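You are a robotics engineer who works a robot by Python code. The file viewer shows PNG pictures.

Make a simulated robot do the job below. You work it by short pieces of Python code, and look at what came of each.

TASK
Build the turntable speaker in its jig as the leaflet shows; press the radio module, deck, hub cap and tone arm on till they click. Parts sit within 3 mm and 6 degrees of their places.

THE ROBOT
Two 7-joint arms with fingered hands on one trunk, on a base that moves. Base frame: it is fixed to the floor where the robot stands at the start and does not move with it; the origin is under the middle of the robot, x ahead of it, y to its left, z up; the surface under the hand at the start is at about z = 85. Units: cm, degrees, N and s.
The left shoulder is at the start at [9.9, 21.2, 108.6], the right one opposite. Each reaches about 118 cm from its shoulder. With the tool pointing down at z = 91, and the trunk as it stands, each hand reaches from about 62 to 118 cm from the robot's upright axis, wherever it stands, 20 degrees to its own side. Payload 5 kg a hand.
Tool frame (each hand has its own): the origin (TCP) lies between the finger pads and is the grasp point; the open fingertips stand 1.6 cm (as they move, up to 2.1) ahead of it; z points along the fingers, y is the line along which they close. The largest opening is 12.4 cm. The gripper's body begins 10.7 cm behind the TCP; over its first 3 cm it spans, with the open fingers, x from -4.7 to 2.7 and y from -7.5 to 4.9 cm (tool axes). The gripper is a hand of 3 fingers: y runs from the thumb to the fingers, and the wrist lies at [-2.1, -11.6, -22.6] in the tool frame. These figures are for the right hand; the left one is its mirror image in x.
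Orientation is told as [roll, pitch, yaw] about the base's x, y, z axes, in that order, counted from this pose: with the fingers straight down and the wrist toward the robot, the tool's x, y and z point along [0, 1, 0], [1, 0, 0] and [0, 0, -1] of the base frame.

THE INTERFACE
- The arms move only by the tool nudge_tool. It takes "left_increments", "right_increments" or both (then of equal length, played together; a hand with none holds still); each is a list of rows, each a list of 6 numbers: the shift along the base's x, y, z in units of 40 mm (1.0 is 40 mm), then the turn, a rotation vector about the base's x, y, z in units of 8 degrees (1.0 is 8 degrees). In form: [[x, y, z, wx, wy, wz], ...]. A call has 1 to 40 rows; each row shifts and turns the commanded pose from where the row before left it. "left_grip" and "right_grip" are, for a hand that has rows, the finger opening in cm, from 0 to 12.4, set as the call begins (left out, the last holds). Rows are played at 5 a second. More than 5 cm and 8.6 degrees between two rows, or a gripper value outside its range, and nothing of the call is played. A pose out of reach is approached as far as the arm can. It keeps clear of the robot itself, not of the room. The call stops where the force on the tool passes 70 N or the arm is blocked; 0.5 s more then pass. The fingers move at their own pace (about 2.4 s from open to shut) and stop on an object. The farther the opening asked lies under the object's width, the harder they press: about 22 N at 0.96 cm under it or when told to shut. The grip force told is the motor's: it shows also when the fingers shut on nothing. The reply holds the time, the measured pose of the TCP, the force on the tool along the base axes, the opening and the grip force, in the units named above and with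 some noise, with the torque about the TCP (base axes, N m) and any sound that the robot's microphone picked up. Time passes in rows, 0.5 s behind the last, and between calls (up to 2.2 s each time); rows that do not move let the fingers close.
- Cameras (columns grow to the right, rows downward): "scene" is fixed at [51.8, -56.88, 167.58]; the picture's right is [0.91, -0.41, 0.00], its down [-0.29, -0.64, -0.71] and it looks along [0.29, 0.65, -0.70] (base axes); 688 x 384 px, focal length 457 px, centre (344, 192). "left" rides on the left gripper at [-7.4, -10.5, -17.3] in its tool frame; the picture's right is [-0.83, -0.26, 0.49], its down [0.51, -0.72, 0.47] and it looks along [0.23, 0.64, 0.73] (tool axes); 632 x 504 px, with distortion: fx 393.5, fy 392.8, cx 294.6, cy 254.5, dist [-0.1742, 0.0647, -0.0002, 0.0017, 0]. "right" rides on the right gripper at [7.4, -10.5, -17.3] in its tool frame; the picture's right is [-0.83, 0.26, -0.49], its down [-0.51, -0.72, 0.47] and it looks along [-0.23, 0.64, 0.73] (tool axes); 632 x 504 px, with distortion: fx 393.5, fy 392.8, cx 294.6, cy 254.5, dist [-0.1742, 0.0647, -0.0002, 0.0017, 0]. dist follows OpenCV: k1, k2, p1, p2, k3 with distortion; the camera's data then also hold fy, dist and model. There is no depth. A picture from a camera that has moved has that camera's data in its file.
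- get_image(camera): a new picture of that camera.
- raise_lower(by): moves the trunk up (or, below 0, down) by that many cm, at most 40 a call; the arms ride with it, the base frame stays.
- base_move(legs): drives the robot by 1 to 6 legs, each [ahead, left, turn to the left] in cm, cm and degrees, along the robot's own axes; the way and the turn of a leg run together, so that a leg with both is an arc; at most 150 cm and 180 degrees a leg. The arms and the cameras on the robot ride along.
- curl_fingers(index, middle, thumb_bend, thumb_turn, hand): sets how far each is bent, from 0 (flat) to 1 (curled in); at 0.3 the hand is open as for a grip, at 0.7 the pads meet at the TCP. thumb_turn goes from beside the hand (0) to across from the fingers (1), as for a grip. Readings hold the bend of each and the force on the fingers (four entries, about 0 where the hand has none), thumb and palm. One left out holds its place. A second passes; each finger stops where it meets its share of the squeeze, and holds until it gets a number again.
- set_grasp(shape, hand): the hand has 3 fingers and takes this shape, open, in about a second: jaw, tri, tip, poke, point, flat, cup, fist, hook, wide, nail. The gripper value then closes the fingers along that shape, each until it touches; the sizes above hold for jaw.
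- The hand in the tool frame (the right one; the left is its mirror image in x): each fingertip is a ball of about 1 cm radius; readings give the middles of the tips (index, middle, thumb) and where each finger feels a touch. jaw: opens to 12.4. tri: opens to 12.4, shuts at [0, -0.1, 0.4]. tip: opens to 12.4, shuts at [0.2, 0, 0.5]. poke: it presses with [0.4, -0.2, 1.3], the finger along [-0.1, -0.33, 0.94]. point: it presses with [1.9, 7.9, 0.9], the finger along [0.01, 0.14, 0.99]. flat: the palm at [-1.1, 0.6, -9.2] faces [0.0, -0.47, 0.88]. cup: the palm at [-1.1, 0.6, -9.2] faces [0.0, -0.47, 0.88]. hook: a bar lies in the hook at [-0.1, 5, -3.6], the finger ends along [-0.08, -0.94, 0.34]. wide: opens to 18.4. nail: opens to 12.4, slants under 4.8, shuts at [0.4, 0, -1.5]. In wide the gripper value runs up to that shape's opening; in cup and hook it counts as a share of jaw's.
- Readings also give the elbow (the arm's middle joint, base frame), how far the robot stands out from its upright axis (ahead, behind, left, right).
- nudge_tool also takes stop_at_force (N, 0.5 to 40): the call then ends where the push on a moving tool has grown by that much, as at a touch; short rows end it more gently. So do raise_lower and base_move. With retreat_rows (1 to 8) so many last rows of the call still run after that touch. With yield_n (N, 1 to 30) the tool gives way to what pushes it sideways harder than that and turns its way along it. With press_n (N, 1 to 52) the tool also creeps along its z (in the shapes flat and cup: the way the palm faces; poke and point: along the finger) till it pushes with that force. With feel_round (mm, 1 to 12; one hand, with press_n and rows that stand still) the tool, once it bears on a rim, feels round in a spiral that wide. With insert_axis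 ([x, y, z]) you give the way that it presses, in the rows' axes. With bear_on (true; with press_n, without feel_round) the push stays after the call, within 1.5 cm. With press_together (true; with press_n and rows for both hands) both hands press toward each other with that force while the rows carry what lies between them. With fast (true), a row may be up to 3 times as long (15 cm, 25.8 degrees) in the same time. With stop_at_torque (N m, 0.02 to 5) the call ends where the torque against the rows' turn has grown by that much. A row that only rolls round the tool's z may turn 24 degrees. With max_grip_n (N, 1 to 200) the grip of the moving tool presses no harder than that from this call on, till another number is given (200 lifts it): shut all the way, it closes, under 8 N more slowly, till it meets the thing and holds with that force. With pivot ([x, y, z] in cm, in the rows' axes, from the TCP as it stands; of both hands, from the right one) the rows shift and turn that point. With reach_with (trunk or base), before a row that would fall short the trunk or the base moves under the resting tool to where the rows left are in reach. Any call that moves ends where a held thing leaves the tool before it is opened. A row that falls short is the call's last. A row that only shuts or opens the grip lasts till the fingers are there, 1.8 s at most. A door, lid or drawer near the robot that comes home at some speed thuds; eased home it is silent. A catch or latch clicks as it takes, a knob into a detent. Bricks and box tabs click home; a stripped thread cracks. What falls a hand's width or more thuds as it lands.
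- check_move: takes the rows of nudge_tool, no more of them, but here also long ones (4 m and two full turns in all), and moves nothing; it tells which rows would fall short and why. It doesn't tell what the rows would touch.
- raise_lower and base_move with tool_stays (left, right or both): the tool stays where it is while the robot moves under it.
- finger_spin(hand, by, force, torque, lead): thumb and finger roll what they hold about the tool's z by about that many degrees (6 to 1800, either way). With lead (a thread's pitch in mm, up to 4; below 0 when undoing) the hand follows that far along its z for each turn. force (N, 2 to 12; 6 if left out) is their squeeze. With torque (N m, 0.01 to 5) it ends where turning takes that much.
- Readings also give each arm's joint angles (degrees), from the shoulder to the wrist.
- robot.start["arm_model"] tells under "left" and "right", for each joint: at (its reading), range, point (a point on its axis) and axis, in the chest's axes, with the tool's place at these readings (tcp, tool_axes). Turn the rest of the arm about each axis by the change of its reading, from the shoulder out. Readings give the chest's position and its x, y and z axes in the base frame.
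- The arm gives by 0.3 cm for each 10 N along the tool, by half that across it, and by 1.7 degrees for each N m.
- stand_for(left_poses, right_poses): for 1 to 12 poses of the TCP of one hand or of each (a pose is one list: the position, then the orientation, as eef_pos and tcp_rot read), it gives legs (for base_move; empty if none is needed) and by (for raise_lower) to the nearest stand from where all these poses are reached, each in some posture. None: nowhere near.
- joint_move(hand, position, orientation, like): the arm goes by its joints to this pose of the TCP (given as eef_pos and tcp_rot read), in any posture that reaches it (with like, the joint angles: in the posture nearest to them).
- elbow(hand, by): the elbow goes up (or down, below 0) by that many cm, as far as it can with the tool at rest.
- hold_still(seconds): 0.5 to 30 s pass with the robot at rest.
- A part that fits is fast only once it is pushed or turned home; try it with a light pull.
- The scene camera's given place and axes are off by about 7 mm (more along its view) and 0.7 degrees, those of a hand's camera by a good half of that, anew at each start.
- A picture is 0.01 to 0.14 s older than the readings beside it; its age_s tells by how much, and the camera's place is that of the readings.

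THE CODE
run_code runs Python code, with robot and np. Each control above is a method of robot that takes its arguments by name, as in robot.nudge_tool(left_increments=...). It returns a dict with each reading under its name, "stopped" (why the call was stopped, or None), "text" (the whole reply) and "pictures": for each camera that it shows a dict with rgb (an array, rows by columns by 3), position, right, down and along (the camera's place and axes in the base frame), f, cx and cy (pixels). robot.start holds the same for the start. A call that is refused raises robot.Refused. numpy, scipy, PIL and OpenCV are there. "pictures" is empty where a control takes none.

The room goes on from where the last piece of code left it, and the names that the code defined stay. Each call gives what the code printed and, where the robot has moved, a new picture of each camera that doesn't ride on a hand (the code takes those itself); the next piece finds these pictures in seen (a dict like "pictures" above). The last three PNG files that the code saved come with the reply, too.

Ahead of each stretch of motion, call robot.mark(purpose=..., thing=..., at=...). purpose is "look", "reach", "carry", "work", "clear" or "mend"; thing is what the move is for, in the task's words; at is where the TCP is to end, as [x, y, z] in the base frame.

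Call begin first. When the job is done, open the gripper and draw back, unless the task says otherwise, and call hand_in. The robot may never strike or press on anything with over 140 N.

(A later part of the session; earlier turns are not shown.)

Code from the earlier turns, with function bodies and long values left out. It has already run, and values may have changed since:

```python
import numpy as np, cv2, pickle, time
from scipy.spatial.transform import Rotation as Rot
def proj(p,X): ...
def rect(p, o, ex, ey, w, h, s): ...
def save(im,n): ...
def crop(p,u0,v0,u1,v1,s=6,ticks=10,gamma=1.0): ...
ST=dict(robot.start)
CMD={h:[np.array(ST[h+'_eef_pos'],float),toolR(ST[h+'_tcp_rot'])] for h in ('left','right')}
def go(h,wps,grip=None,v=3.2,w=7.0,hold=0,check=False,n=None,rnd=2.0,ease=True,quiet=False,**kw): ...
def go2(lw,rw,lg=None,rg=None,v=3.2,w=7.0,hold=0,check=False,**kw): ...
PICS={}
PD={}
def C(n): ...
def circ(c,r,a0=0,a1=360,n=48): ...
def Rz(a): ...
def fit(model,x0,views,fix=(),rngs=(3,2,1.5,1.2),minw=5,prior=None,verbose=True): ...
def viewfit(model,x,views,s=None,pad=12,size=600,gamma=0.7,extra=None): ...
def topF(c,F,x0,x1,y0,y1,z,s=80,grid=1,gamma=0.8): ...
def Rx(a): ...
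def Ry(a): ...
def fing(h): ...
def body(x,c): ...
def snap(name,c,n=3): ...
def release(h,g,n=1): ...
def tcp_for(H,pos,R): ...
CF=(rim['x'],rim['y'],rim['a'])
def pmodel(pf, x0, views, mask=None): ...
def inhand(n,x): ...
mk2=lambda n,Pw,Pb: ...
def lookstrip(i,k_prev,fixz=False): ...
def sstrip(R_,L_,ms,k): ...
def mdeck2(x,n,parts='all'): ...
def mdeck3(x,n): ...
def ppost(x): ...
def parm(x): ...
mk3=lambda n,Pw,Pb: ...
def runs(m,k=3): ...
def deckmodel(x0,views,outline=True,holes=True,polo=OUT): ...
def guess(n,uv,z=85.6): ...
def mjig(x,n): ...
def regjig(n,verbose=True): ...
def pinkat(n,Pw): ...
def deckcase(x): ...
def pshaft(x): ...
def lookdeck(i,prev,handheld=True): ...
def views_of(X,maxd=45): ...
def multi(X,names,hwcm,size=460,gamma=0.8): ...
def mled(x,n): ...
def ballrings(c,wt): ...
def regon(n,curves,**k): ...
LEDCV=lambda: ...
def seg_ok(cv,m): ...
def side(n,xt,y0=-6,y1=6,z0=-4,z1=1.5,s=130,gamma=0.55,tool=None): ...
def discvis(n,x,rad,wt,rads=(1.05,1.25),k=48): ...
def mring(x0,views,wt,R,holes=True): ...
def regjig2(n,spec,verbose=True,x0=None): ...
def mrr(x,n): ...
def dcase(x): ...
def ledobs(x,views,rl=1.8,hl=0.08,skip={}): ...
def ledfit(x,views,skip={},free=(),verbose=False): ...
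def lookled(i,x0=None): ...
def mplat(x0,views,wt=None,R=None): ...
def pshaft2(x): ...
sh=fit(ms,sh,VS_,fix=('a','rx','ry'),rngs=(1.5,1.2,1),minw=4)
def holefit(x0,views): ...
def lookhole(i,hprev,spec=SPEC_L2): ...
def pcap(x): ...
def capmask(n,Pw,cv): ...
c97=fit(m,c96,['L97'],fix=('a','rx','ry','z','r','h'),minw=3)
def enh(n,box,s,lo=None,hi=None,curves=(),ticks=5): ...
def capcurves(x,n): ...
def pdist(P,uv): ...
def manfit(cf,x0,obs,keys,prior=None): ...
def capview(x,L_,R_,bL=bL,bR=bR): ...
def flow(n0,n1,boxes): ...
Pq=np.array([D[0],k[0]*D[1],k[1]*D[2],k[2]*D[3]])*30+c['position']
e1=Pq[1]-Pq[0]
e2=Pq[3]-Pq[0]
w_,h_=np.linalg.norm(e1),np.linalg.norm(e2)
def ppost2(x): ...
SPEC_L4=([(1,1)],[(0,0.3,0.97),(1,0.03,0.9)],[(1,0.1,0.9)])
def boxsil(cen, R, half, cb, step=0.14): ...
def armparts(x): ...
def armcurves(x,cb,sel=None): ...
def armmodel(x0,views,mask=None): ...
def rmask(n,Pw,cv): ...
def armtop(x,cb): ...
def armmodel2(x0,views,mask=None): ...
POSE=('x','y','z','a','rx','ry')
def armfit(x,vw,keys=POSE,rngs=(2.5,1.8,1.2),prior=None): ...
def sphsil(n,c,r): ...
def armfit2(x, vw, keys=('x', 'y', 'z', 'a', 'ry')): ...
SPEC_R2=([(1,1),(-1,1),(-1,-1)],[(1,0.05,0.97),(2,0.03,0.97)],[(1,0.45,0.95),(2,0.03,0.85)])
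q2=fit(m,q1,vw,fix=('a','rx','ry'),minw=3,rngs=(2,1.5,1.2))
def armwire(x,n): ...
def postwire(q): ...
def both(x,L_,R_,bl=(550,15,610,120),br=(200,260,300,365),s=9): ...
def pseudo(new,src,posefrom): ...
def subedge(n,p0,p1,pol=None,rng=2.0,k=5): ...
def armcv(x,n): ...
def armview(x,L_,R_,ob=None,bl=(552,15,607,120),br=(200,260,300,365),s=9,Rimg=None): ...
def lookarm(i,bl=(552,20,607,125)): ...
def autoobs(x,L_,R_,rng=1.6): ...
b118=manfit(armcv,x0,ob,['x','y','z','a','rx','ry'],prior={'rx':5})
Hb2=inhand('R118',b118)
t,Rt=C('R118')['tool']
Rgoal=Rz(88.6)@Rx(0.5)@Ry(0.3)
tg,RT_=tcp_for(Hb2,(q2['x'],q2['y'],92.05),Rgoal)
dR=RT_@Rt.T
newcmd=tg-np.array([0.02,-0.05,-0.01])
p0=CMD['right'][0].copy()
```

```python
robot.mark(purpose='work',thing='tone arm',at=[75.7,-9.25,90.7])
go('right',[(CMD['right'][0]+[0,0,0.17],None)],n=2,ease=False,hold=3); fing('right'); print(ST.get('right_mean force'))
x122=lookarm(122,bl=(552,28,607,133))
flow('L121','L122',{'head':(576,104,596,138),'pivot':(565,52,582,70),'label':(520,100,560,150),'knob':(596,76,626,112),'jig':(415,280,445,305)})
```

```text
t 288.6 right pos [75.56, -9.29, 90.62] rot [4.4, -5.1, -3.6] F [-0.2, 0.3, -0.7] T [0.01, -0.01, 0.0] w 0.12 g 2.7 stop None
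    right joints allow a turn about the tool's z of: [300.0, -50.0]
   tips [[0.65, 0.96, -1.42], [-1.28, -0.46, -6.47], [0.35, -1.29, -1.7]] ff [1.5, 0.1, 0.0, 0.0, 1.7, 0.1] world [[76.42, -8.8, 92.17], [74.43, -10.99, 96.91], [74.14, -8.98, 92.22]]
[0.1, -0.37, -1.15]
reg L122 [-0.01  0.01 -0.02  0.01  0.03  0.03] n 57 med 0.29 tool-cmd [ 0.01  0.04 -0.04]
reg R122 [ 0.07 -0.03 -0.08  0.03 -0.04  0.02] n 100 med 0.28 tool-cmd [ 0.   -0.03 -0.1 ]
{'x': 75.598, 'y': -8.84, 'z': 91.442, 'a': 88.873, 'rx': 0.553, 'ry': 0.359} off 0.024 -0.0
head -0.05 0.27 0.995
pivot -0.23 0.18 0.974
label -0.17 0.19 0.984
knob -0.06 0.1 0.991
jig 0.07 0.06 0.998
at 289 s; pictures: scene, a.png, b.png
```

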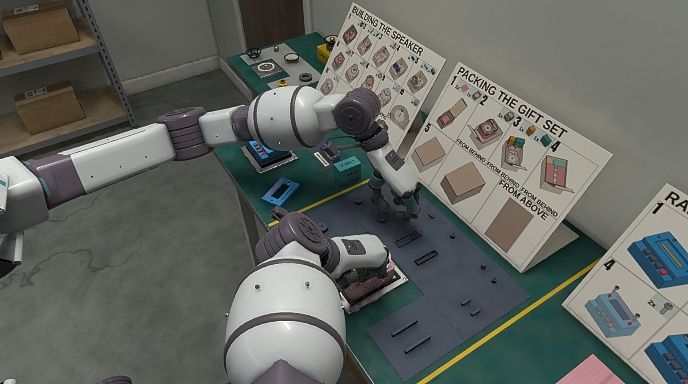

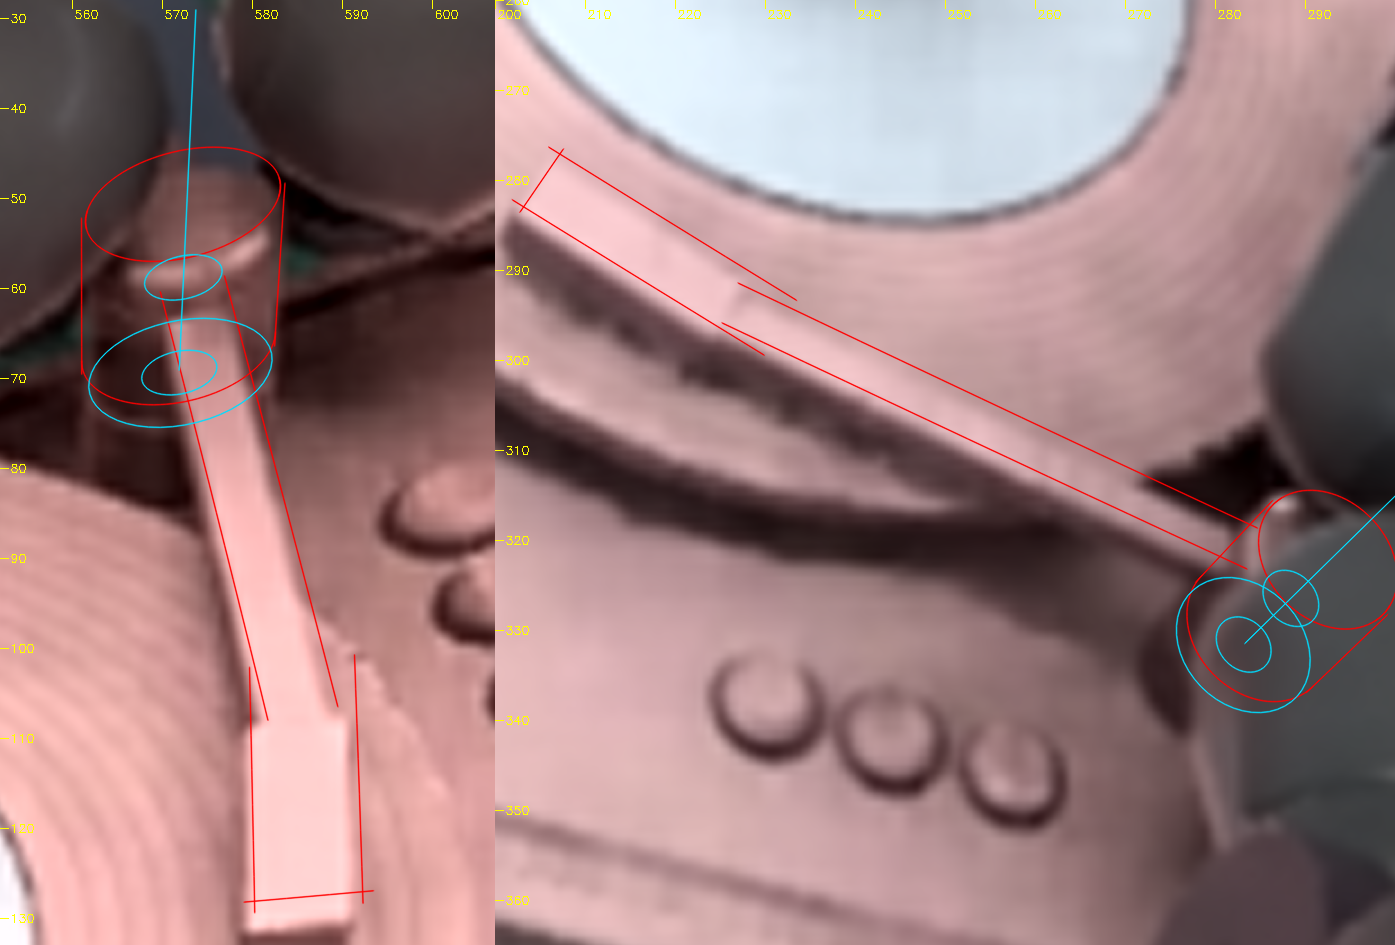

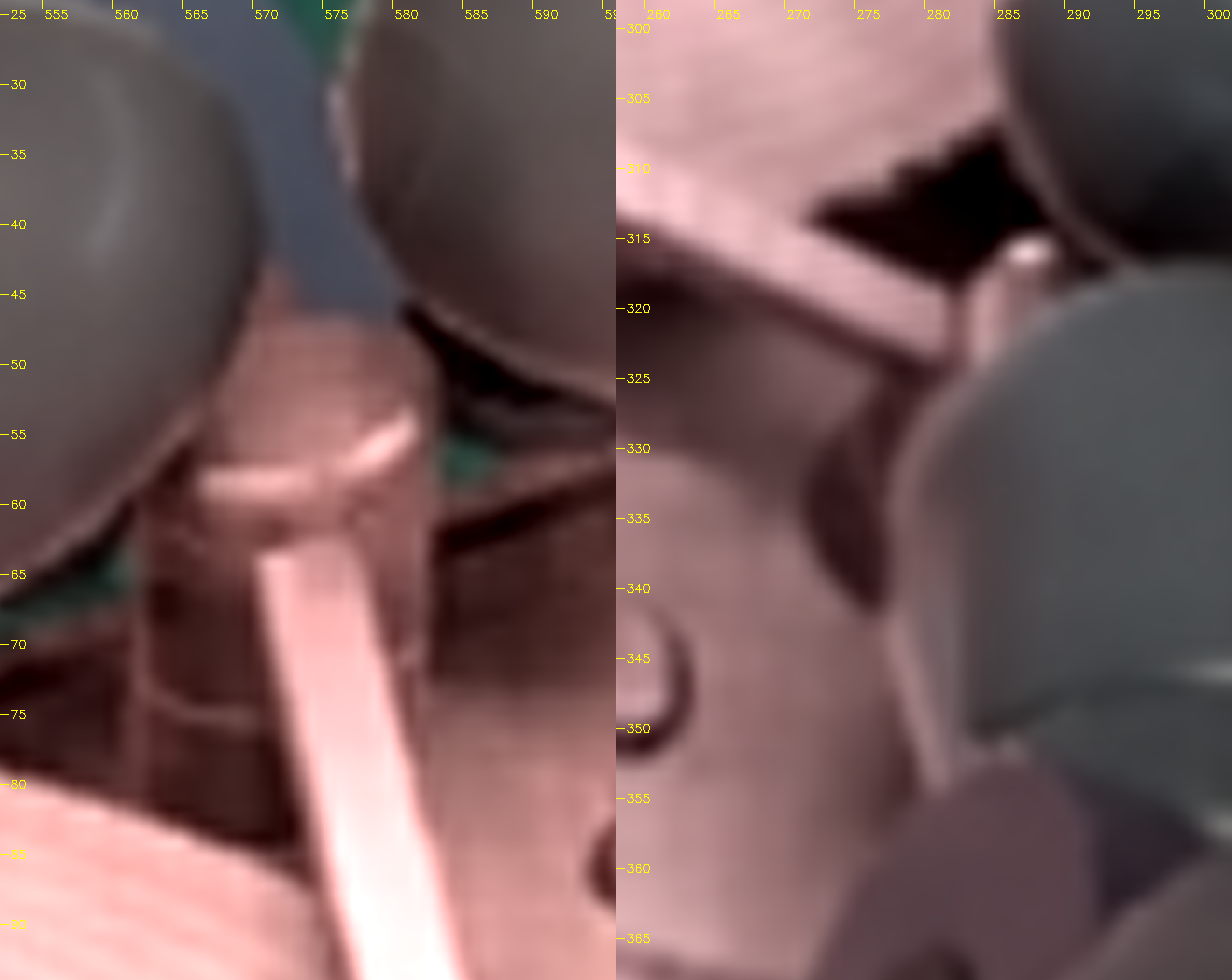

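```python
robot.mark(purpose='clear',thing='tone arm',at=[75.5,-18.0,99.0])
release('right',2.2); fing('right')
p0=CMD['right'][0].copy()
go('right',[(p0+[0,0,2.5],None),((75.7,-13.0,96.0),(0,-2,-3)),((75.5,-18.0,99.0),(0,0,-3))],v=2.2,rnd=1.0,hold=1)
snap('L123','left',10); snap('R123','right',10); snap('S123','scene',6)
regjig2('L123',SPEC_L4,x0=PD['L108']); regjig2('R123',SPEC_R2,x0=np.zeros(6))
save(crop(PICS['L123'],390,20,632,320,4,gamma=0.85),'a.png'); save(PICS['R123']['rgb'],'b.png')
uv=proj(C('R123'),np.array([[78,-5.4,89.5]]))[0]; save(crop(PICS['R123'],max(uv[0]-100,0),uv[1]-110,uv[0]+100,uv[1]+110,5,gamma=0.85),'c.png')
```

```text
t 290.2 right pos [75.56, -9.29, 90.66] rot [4.5, -5.1, -3.6] F [-0.3, 0.6, -0.3] T [0.0, 0.01, -0.01] w 2.34 g 0.0 stop None
    right joints allow a turn about the tool's z of: [300.0, -50.0]
   tips [[0.51, 2.1, -1.5], [-1.3, -0.53, -5.68], [0.21, -2.26, -1.67]] ff [0.0, 0.0, 0.0, 0.1, 0.1, 0.1] world [[77.54, -9.02, 92.38], [74.43, -10.96, 96.15], [73.17, -9.06, 92.13]]
t 292.1 right pos [75.49, -18.05, 99.04] rot [0.0, -0.4, -2.9] F [-0.5, -0.4, -0.1] T [-0.04, -0.01, 0.01] w 2.34 g 0.1 stop None
    right joints allow a turn about the tool's z of: [300.0, -40.0]
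reg L123 [-0.02  0.03 -0.03  0.01  0.03  0.03] n 57 med 0.26 tool-cmd [ 0.    0.06 -0.05]
reg R123 [ 0.08  0.07 -0.01  0.01 -0.   -0.03] n 60 med 0.26 tool-cmd [0.07 0.03 0.  ]
at 292 s; pictures: scene, a.png, b.png, c.png
```

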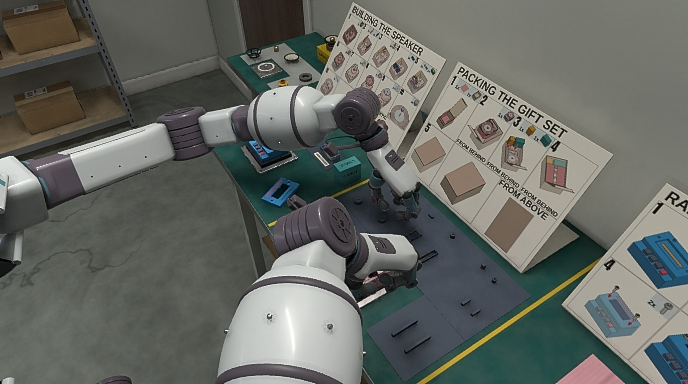

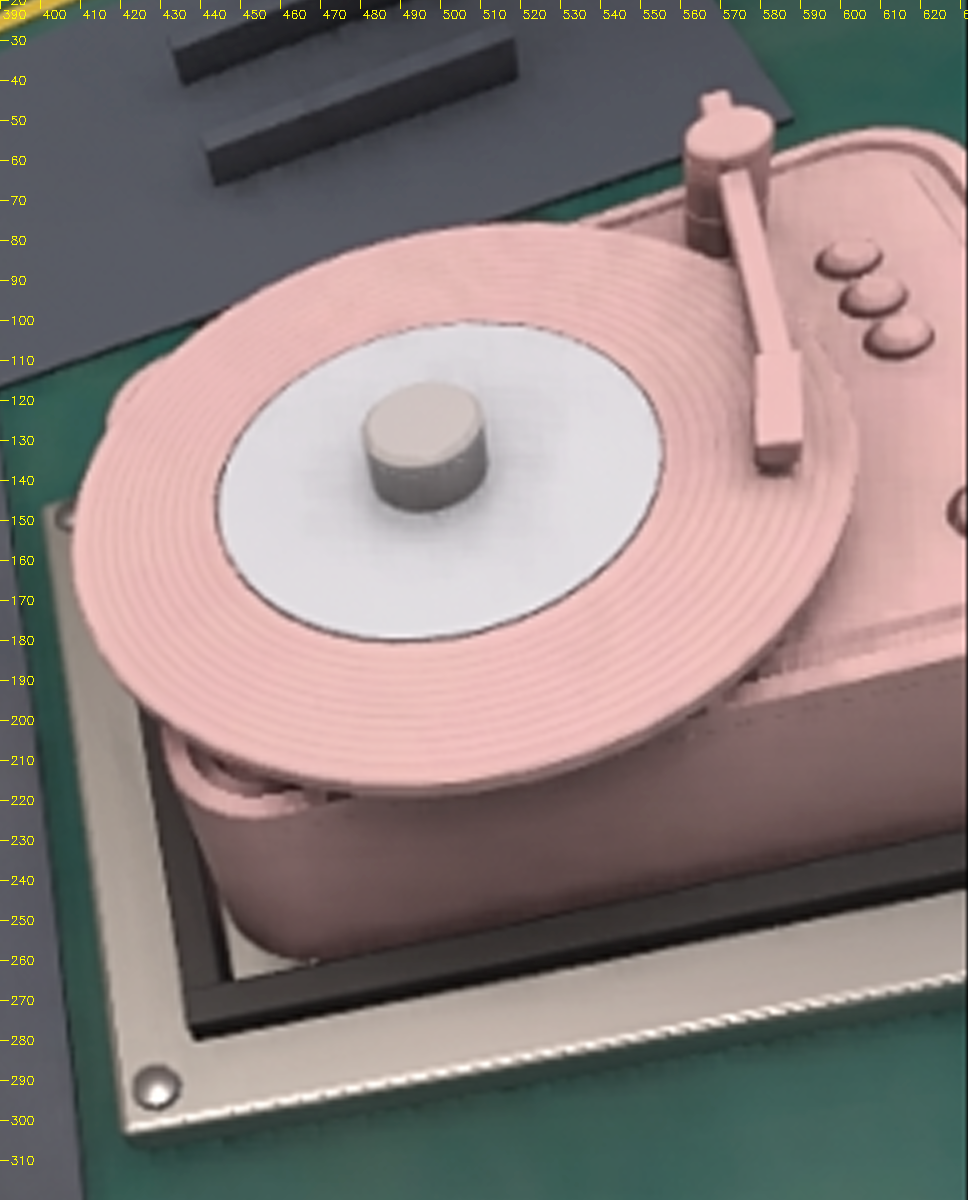

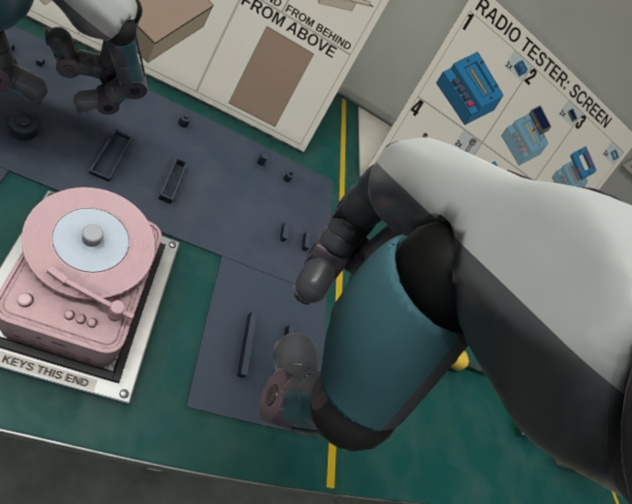

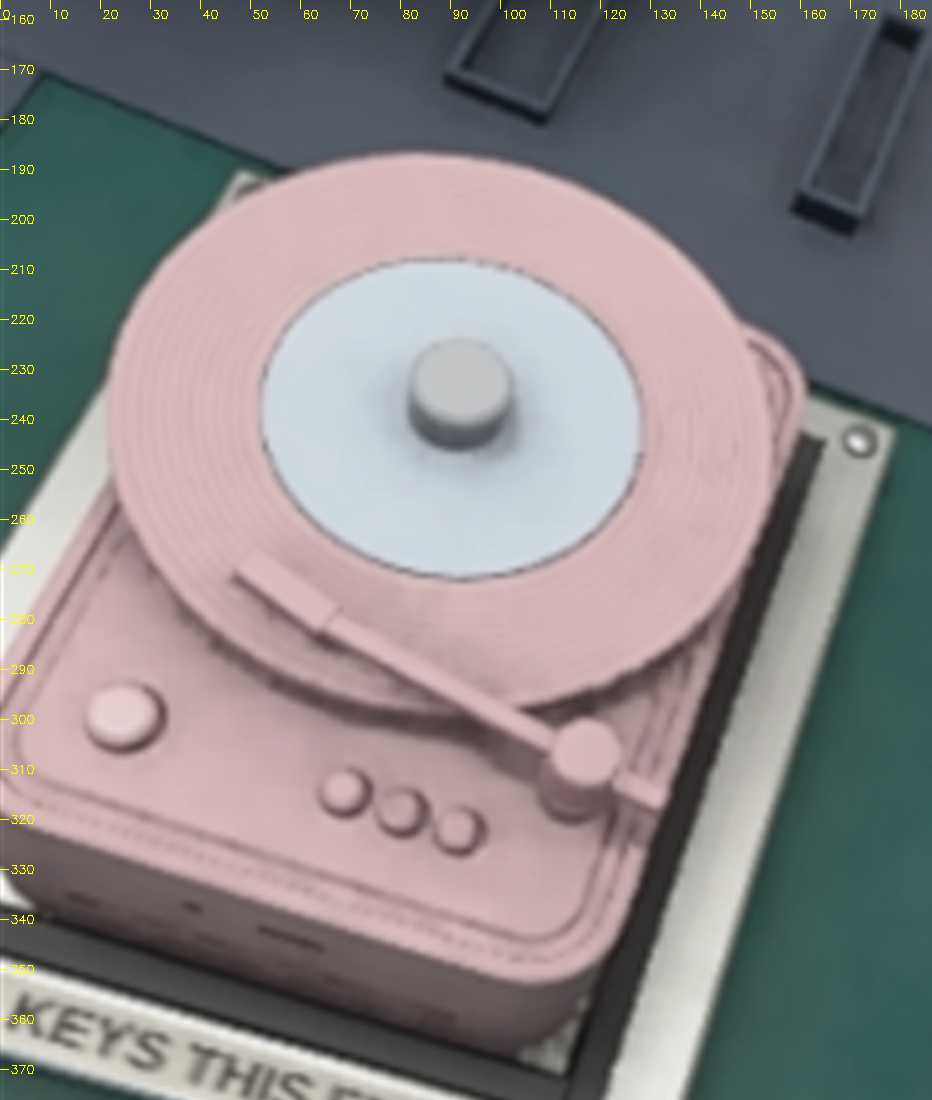

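```python
x0=dict(b118); x0.update(x=q2['x'],y=q2['y'],z=91.29,a=88.5,rx=0,ry=0)
m=armmodel2(x0,['L123','R123']); af=fit(m,x0,['L123','R123'],fix=[k for k in x0 if k not in ('x','y','z','a','ry')],minw=3,rngs=(2,1.5,1.2),prior={'a':30,'ry':30},verbose=False)
print('arm',{k:round(float(af[k]),2) for k in POSE},'angle back from case cross line',round(90+CF[2]-af['a'],1))
im1=viewfit(m,af,['L123','R123'],size=600,pad=8)
def mfin(x,n):
    return [(body(x,circ((0,0,0),x['rl'],n=60)),None)]
x0=dict(x=sh['x'],y=sh['y'],z=90.56,a=0,rx=0,ry=0,rl=2.65)
mm=lambda x,n:[body(x,circ((0,0,0),x['rl'],n=60))]
for vw in (['L123','R123'],['L94','R94']):
    lf=fit(mm,x0,vw,fix=('a',),minw=6,rngs=(2,1.5,1.2))
x0=dict(c97); x0.update(x=sh['x'],y=sh['y'],z=91.33); m=pmodel(pcap,x0,['L123','R123']); cf=fit(m,x0,['L123','R123'],fix=('a','r','h'),minw=3,rngs=(2,1.5,1.2))
save(im1,'a.png')
save(np.vstack([cv2.resize(PICS[n]['rgb'],None,fx=2,fy=2,interpolation=cv2.INTER_CUBIC) for n in ('S0','S123')]),'b.png')
save(np.hstack([topF(C('R123'),CF,-6.5,7,-5.5,5.5,91.05,s=70),cv2.resize(rect(C('L2'),Pq[0]+e1*0.27,e1/w_,e2/h_,w_*0.46,h_,130),(824,945))]),'c.png')
```

```text
arm {'x': 75.59, 'y': -8.8, 'z': 91.29, 'a': 88.34, 'rx': 0.0, 'ry': 0.45} angle back from case cross line 10.2
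{'x': 79.6, 'y': -4.747, 'z': 90.5, 'a': 0.0, 'rx': -0.432, 'ry': 1.302, 'rl': 2.597} med 0.16 126
{'x': 79.681, 'y': -4.774, 'z': 90.489, 'a': 0.0, 'rx': -1.17, 'ry': 1.311, 'rl': 2.638} med 0.13 73
{'x': 79.559, 'y': -4.72, 'z': 91.407, 'a': 0.0, 'rx': -0.77, 'ry': -0.378, 'r': 0.69, 'h': 0.808} med 0.16 90
at 292 s; pictures: a.png, b.png, c.png
```

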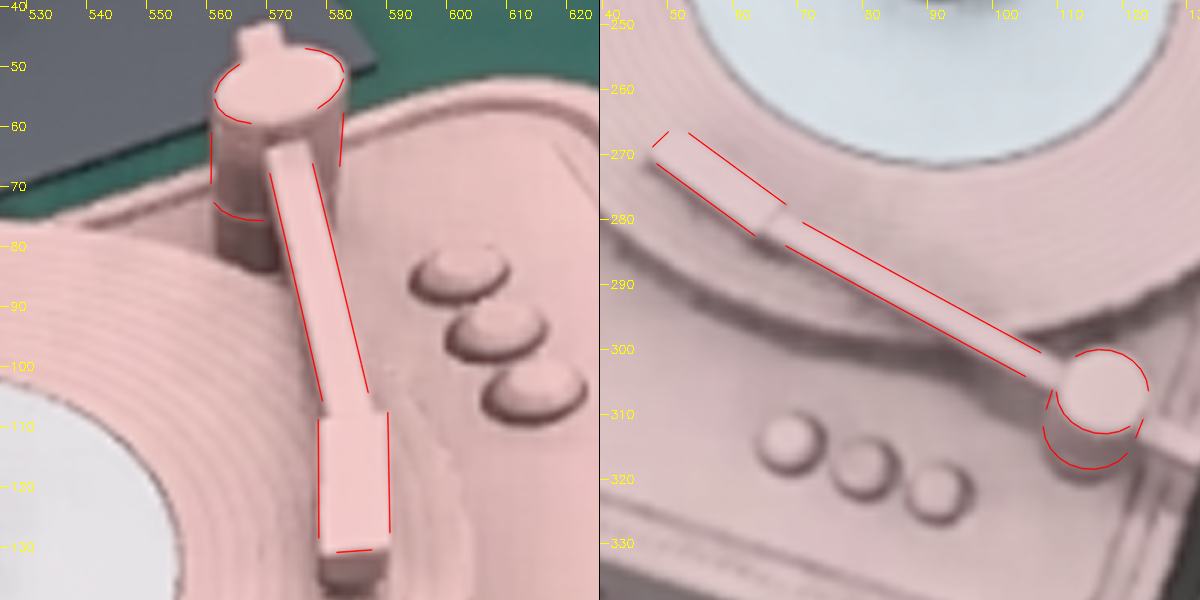

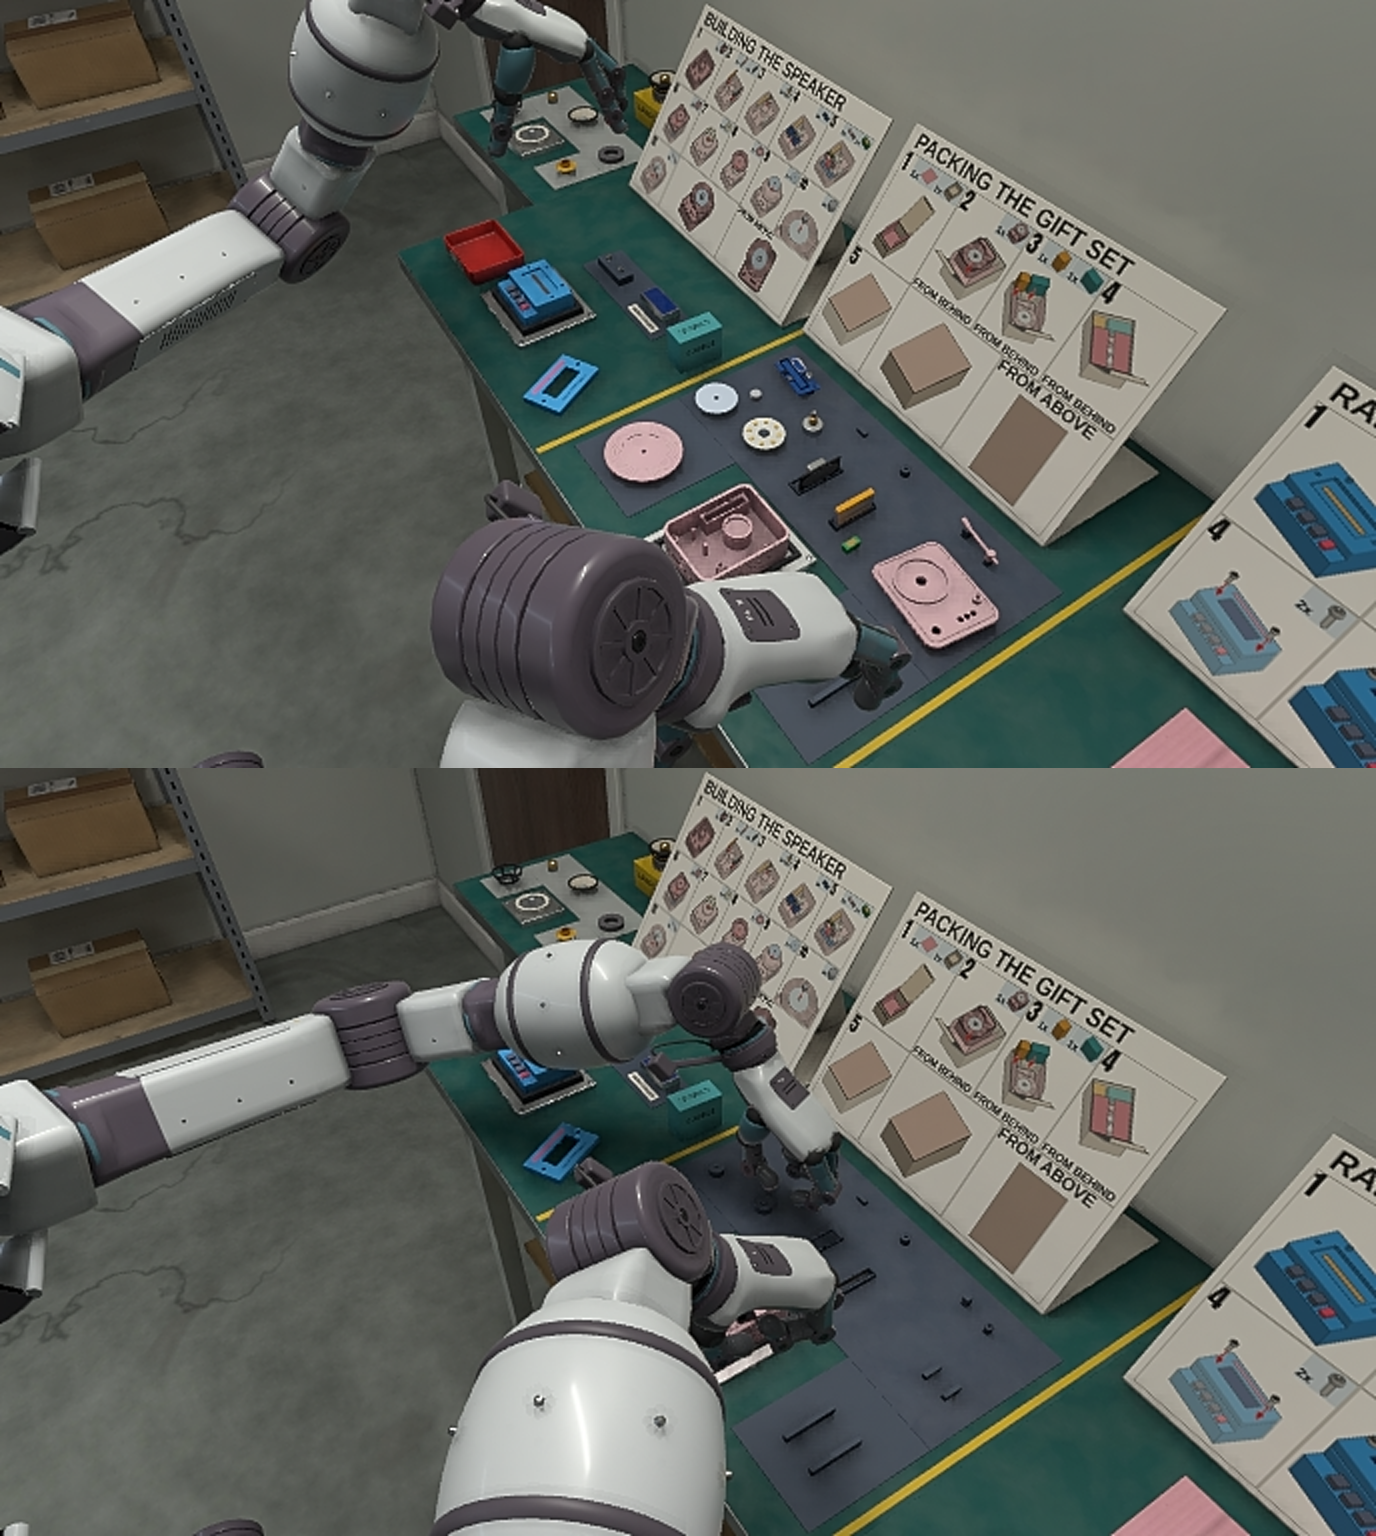

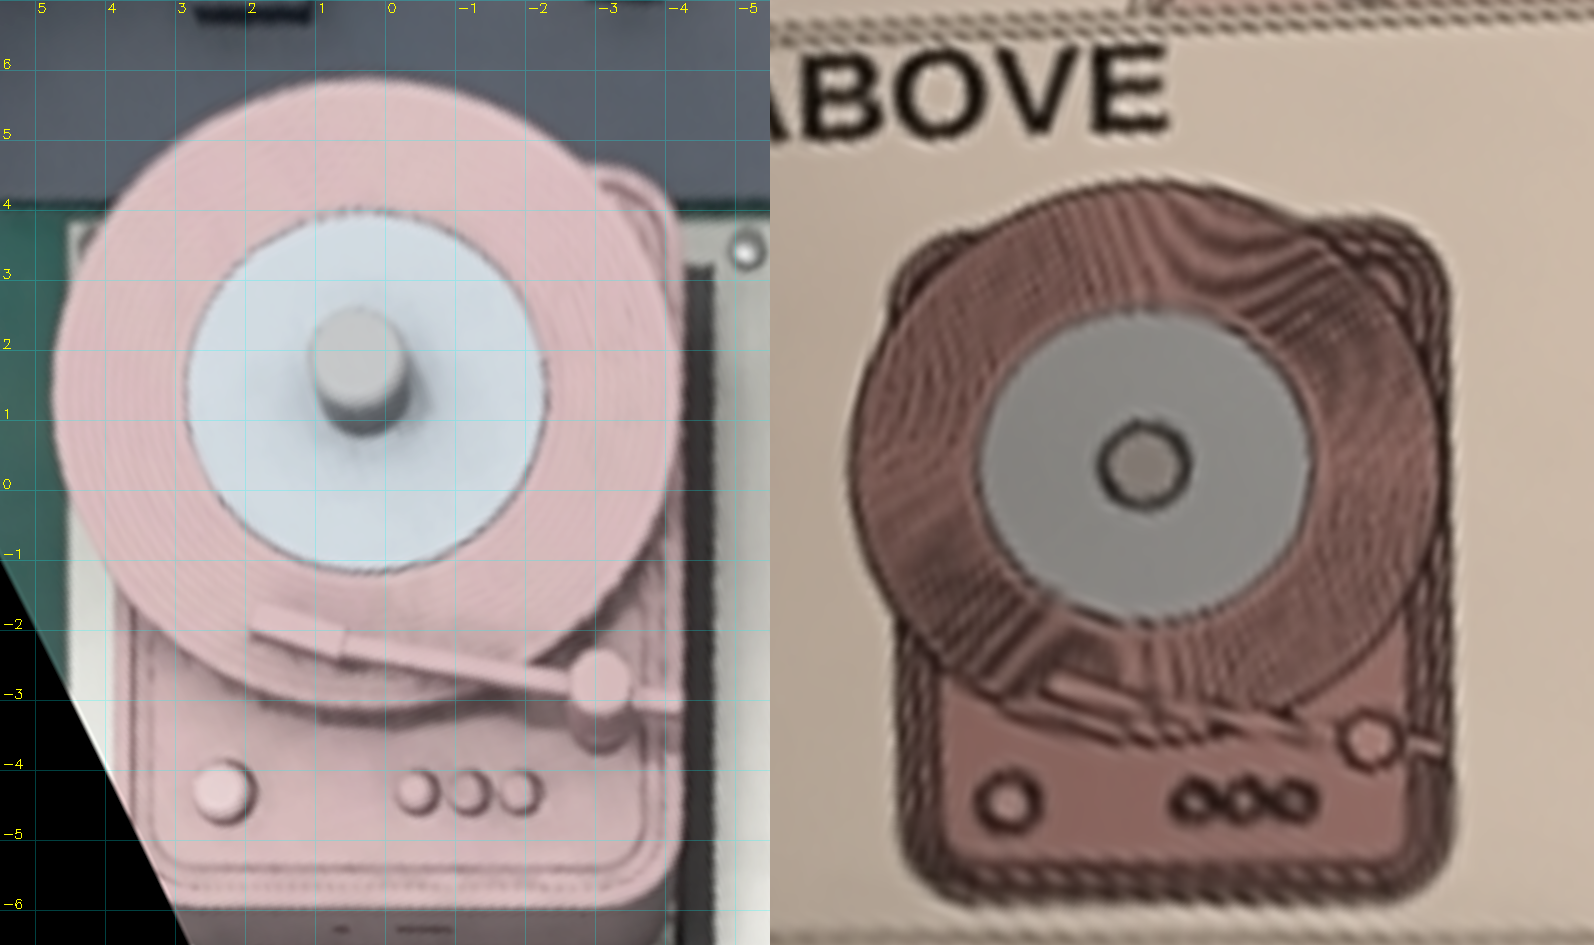

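```python
robot.mark(purpose='clear',thing='turntable speaker',at=[73.0,-30.0,104.0])
lw=[((89.5,6.5,95.5),(0,0,-55)),((80,20,104),(0,0,-40))]
rw=[((73,-30,104),(0,0,-3))]
go2(lw,rw,lg=9.0,rg=9.0,v=2.6,hold=1)
snap('S124','scene',6); snap('L124','left',4); snap('R124','right',4)
save(crop(PICS['S124'],270,160,540,384,4),'a.png'); save(PICS['L124']['rgb'],'b.png')
```

```text
t 294.9 left pos [79.7, 20.07, 103.77] rot [-0.1, -0.2, -39.9] F [0.3, 0.0, 0.7] T [0.01, -0.05, 0.05] w 8.87 g 0.2 stop None
    left joints allow a turn about the tool's z of: [160.0, -180.0] | right joints allow a turn about the tool's z of: [310.0, -30.0]
t 294.9 right pos [72.84, -30.14, 104.11] rot [0.2, -0.1, -3.1] F [-0.1, -0.2, -0.7] T [0.0, 0.03, -0.01] w 8.86 g 0.2 stop None
    left joints allow a turn about the tool's z of: [160.0, -180.0] | right joints allow a turn about the tool's z of: [310.0, -30.0]
at 295 s; pictures: scene, a.png, b.png
```

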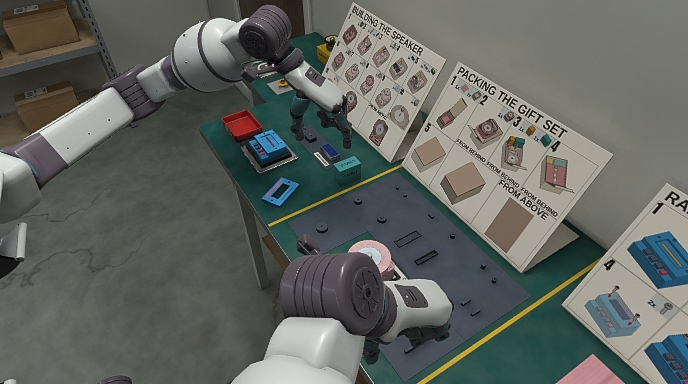

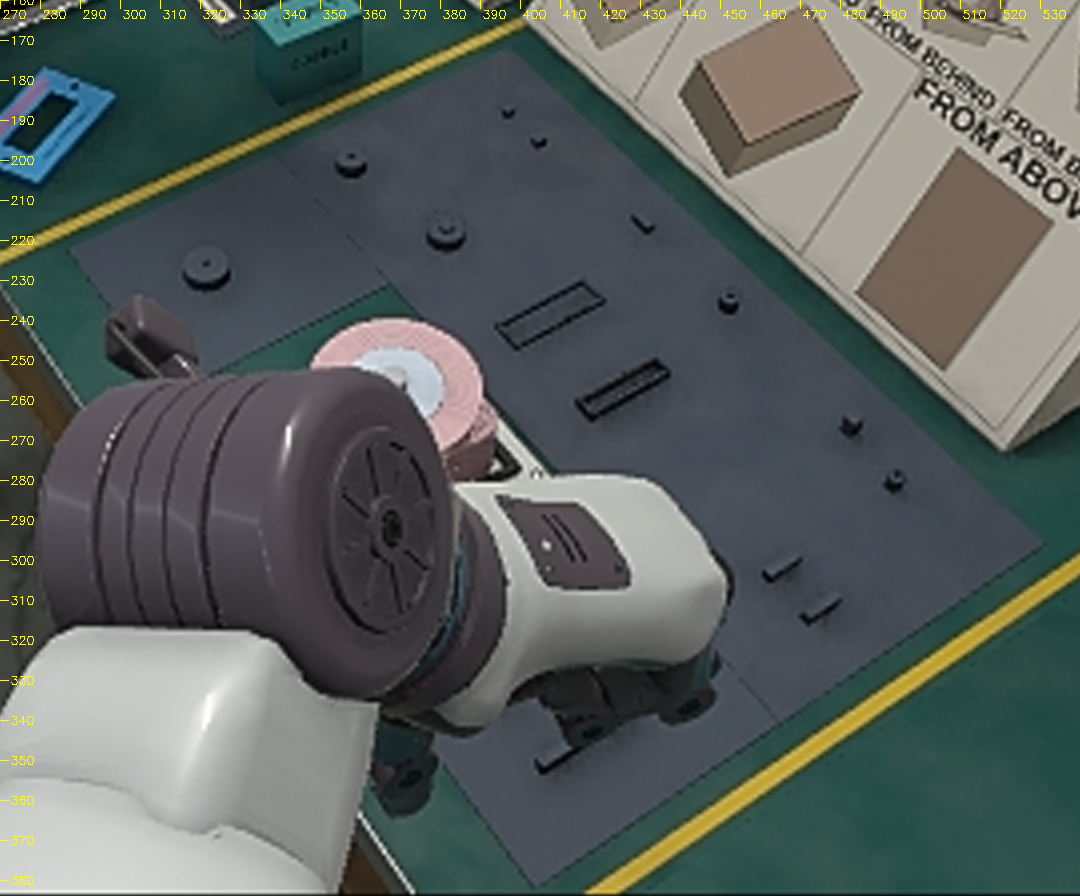

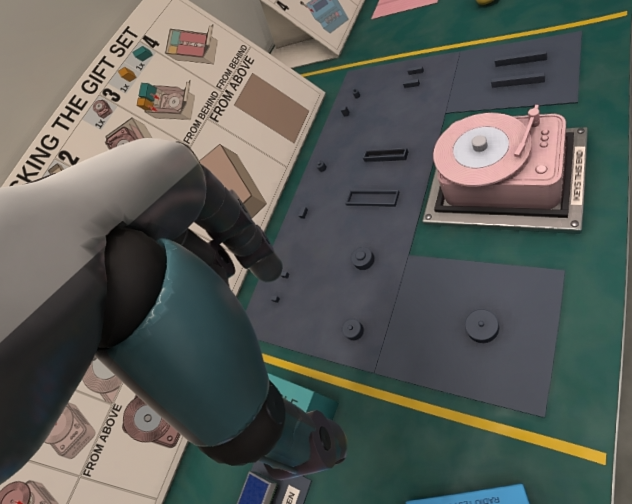

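Request:
hand_in()

```text
Handed in.
```

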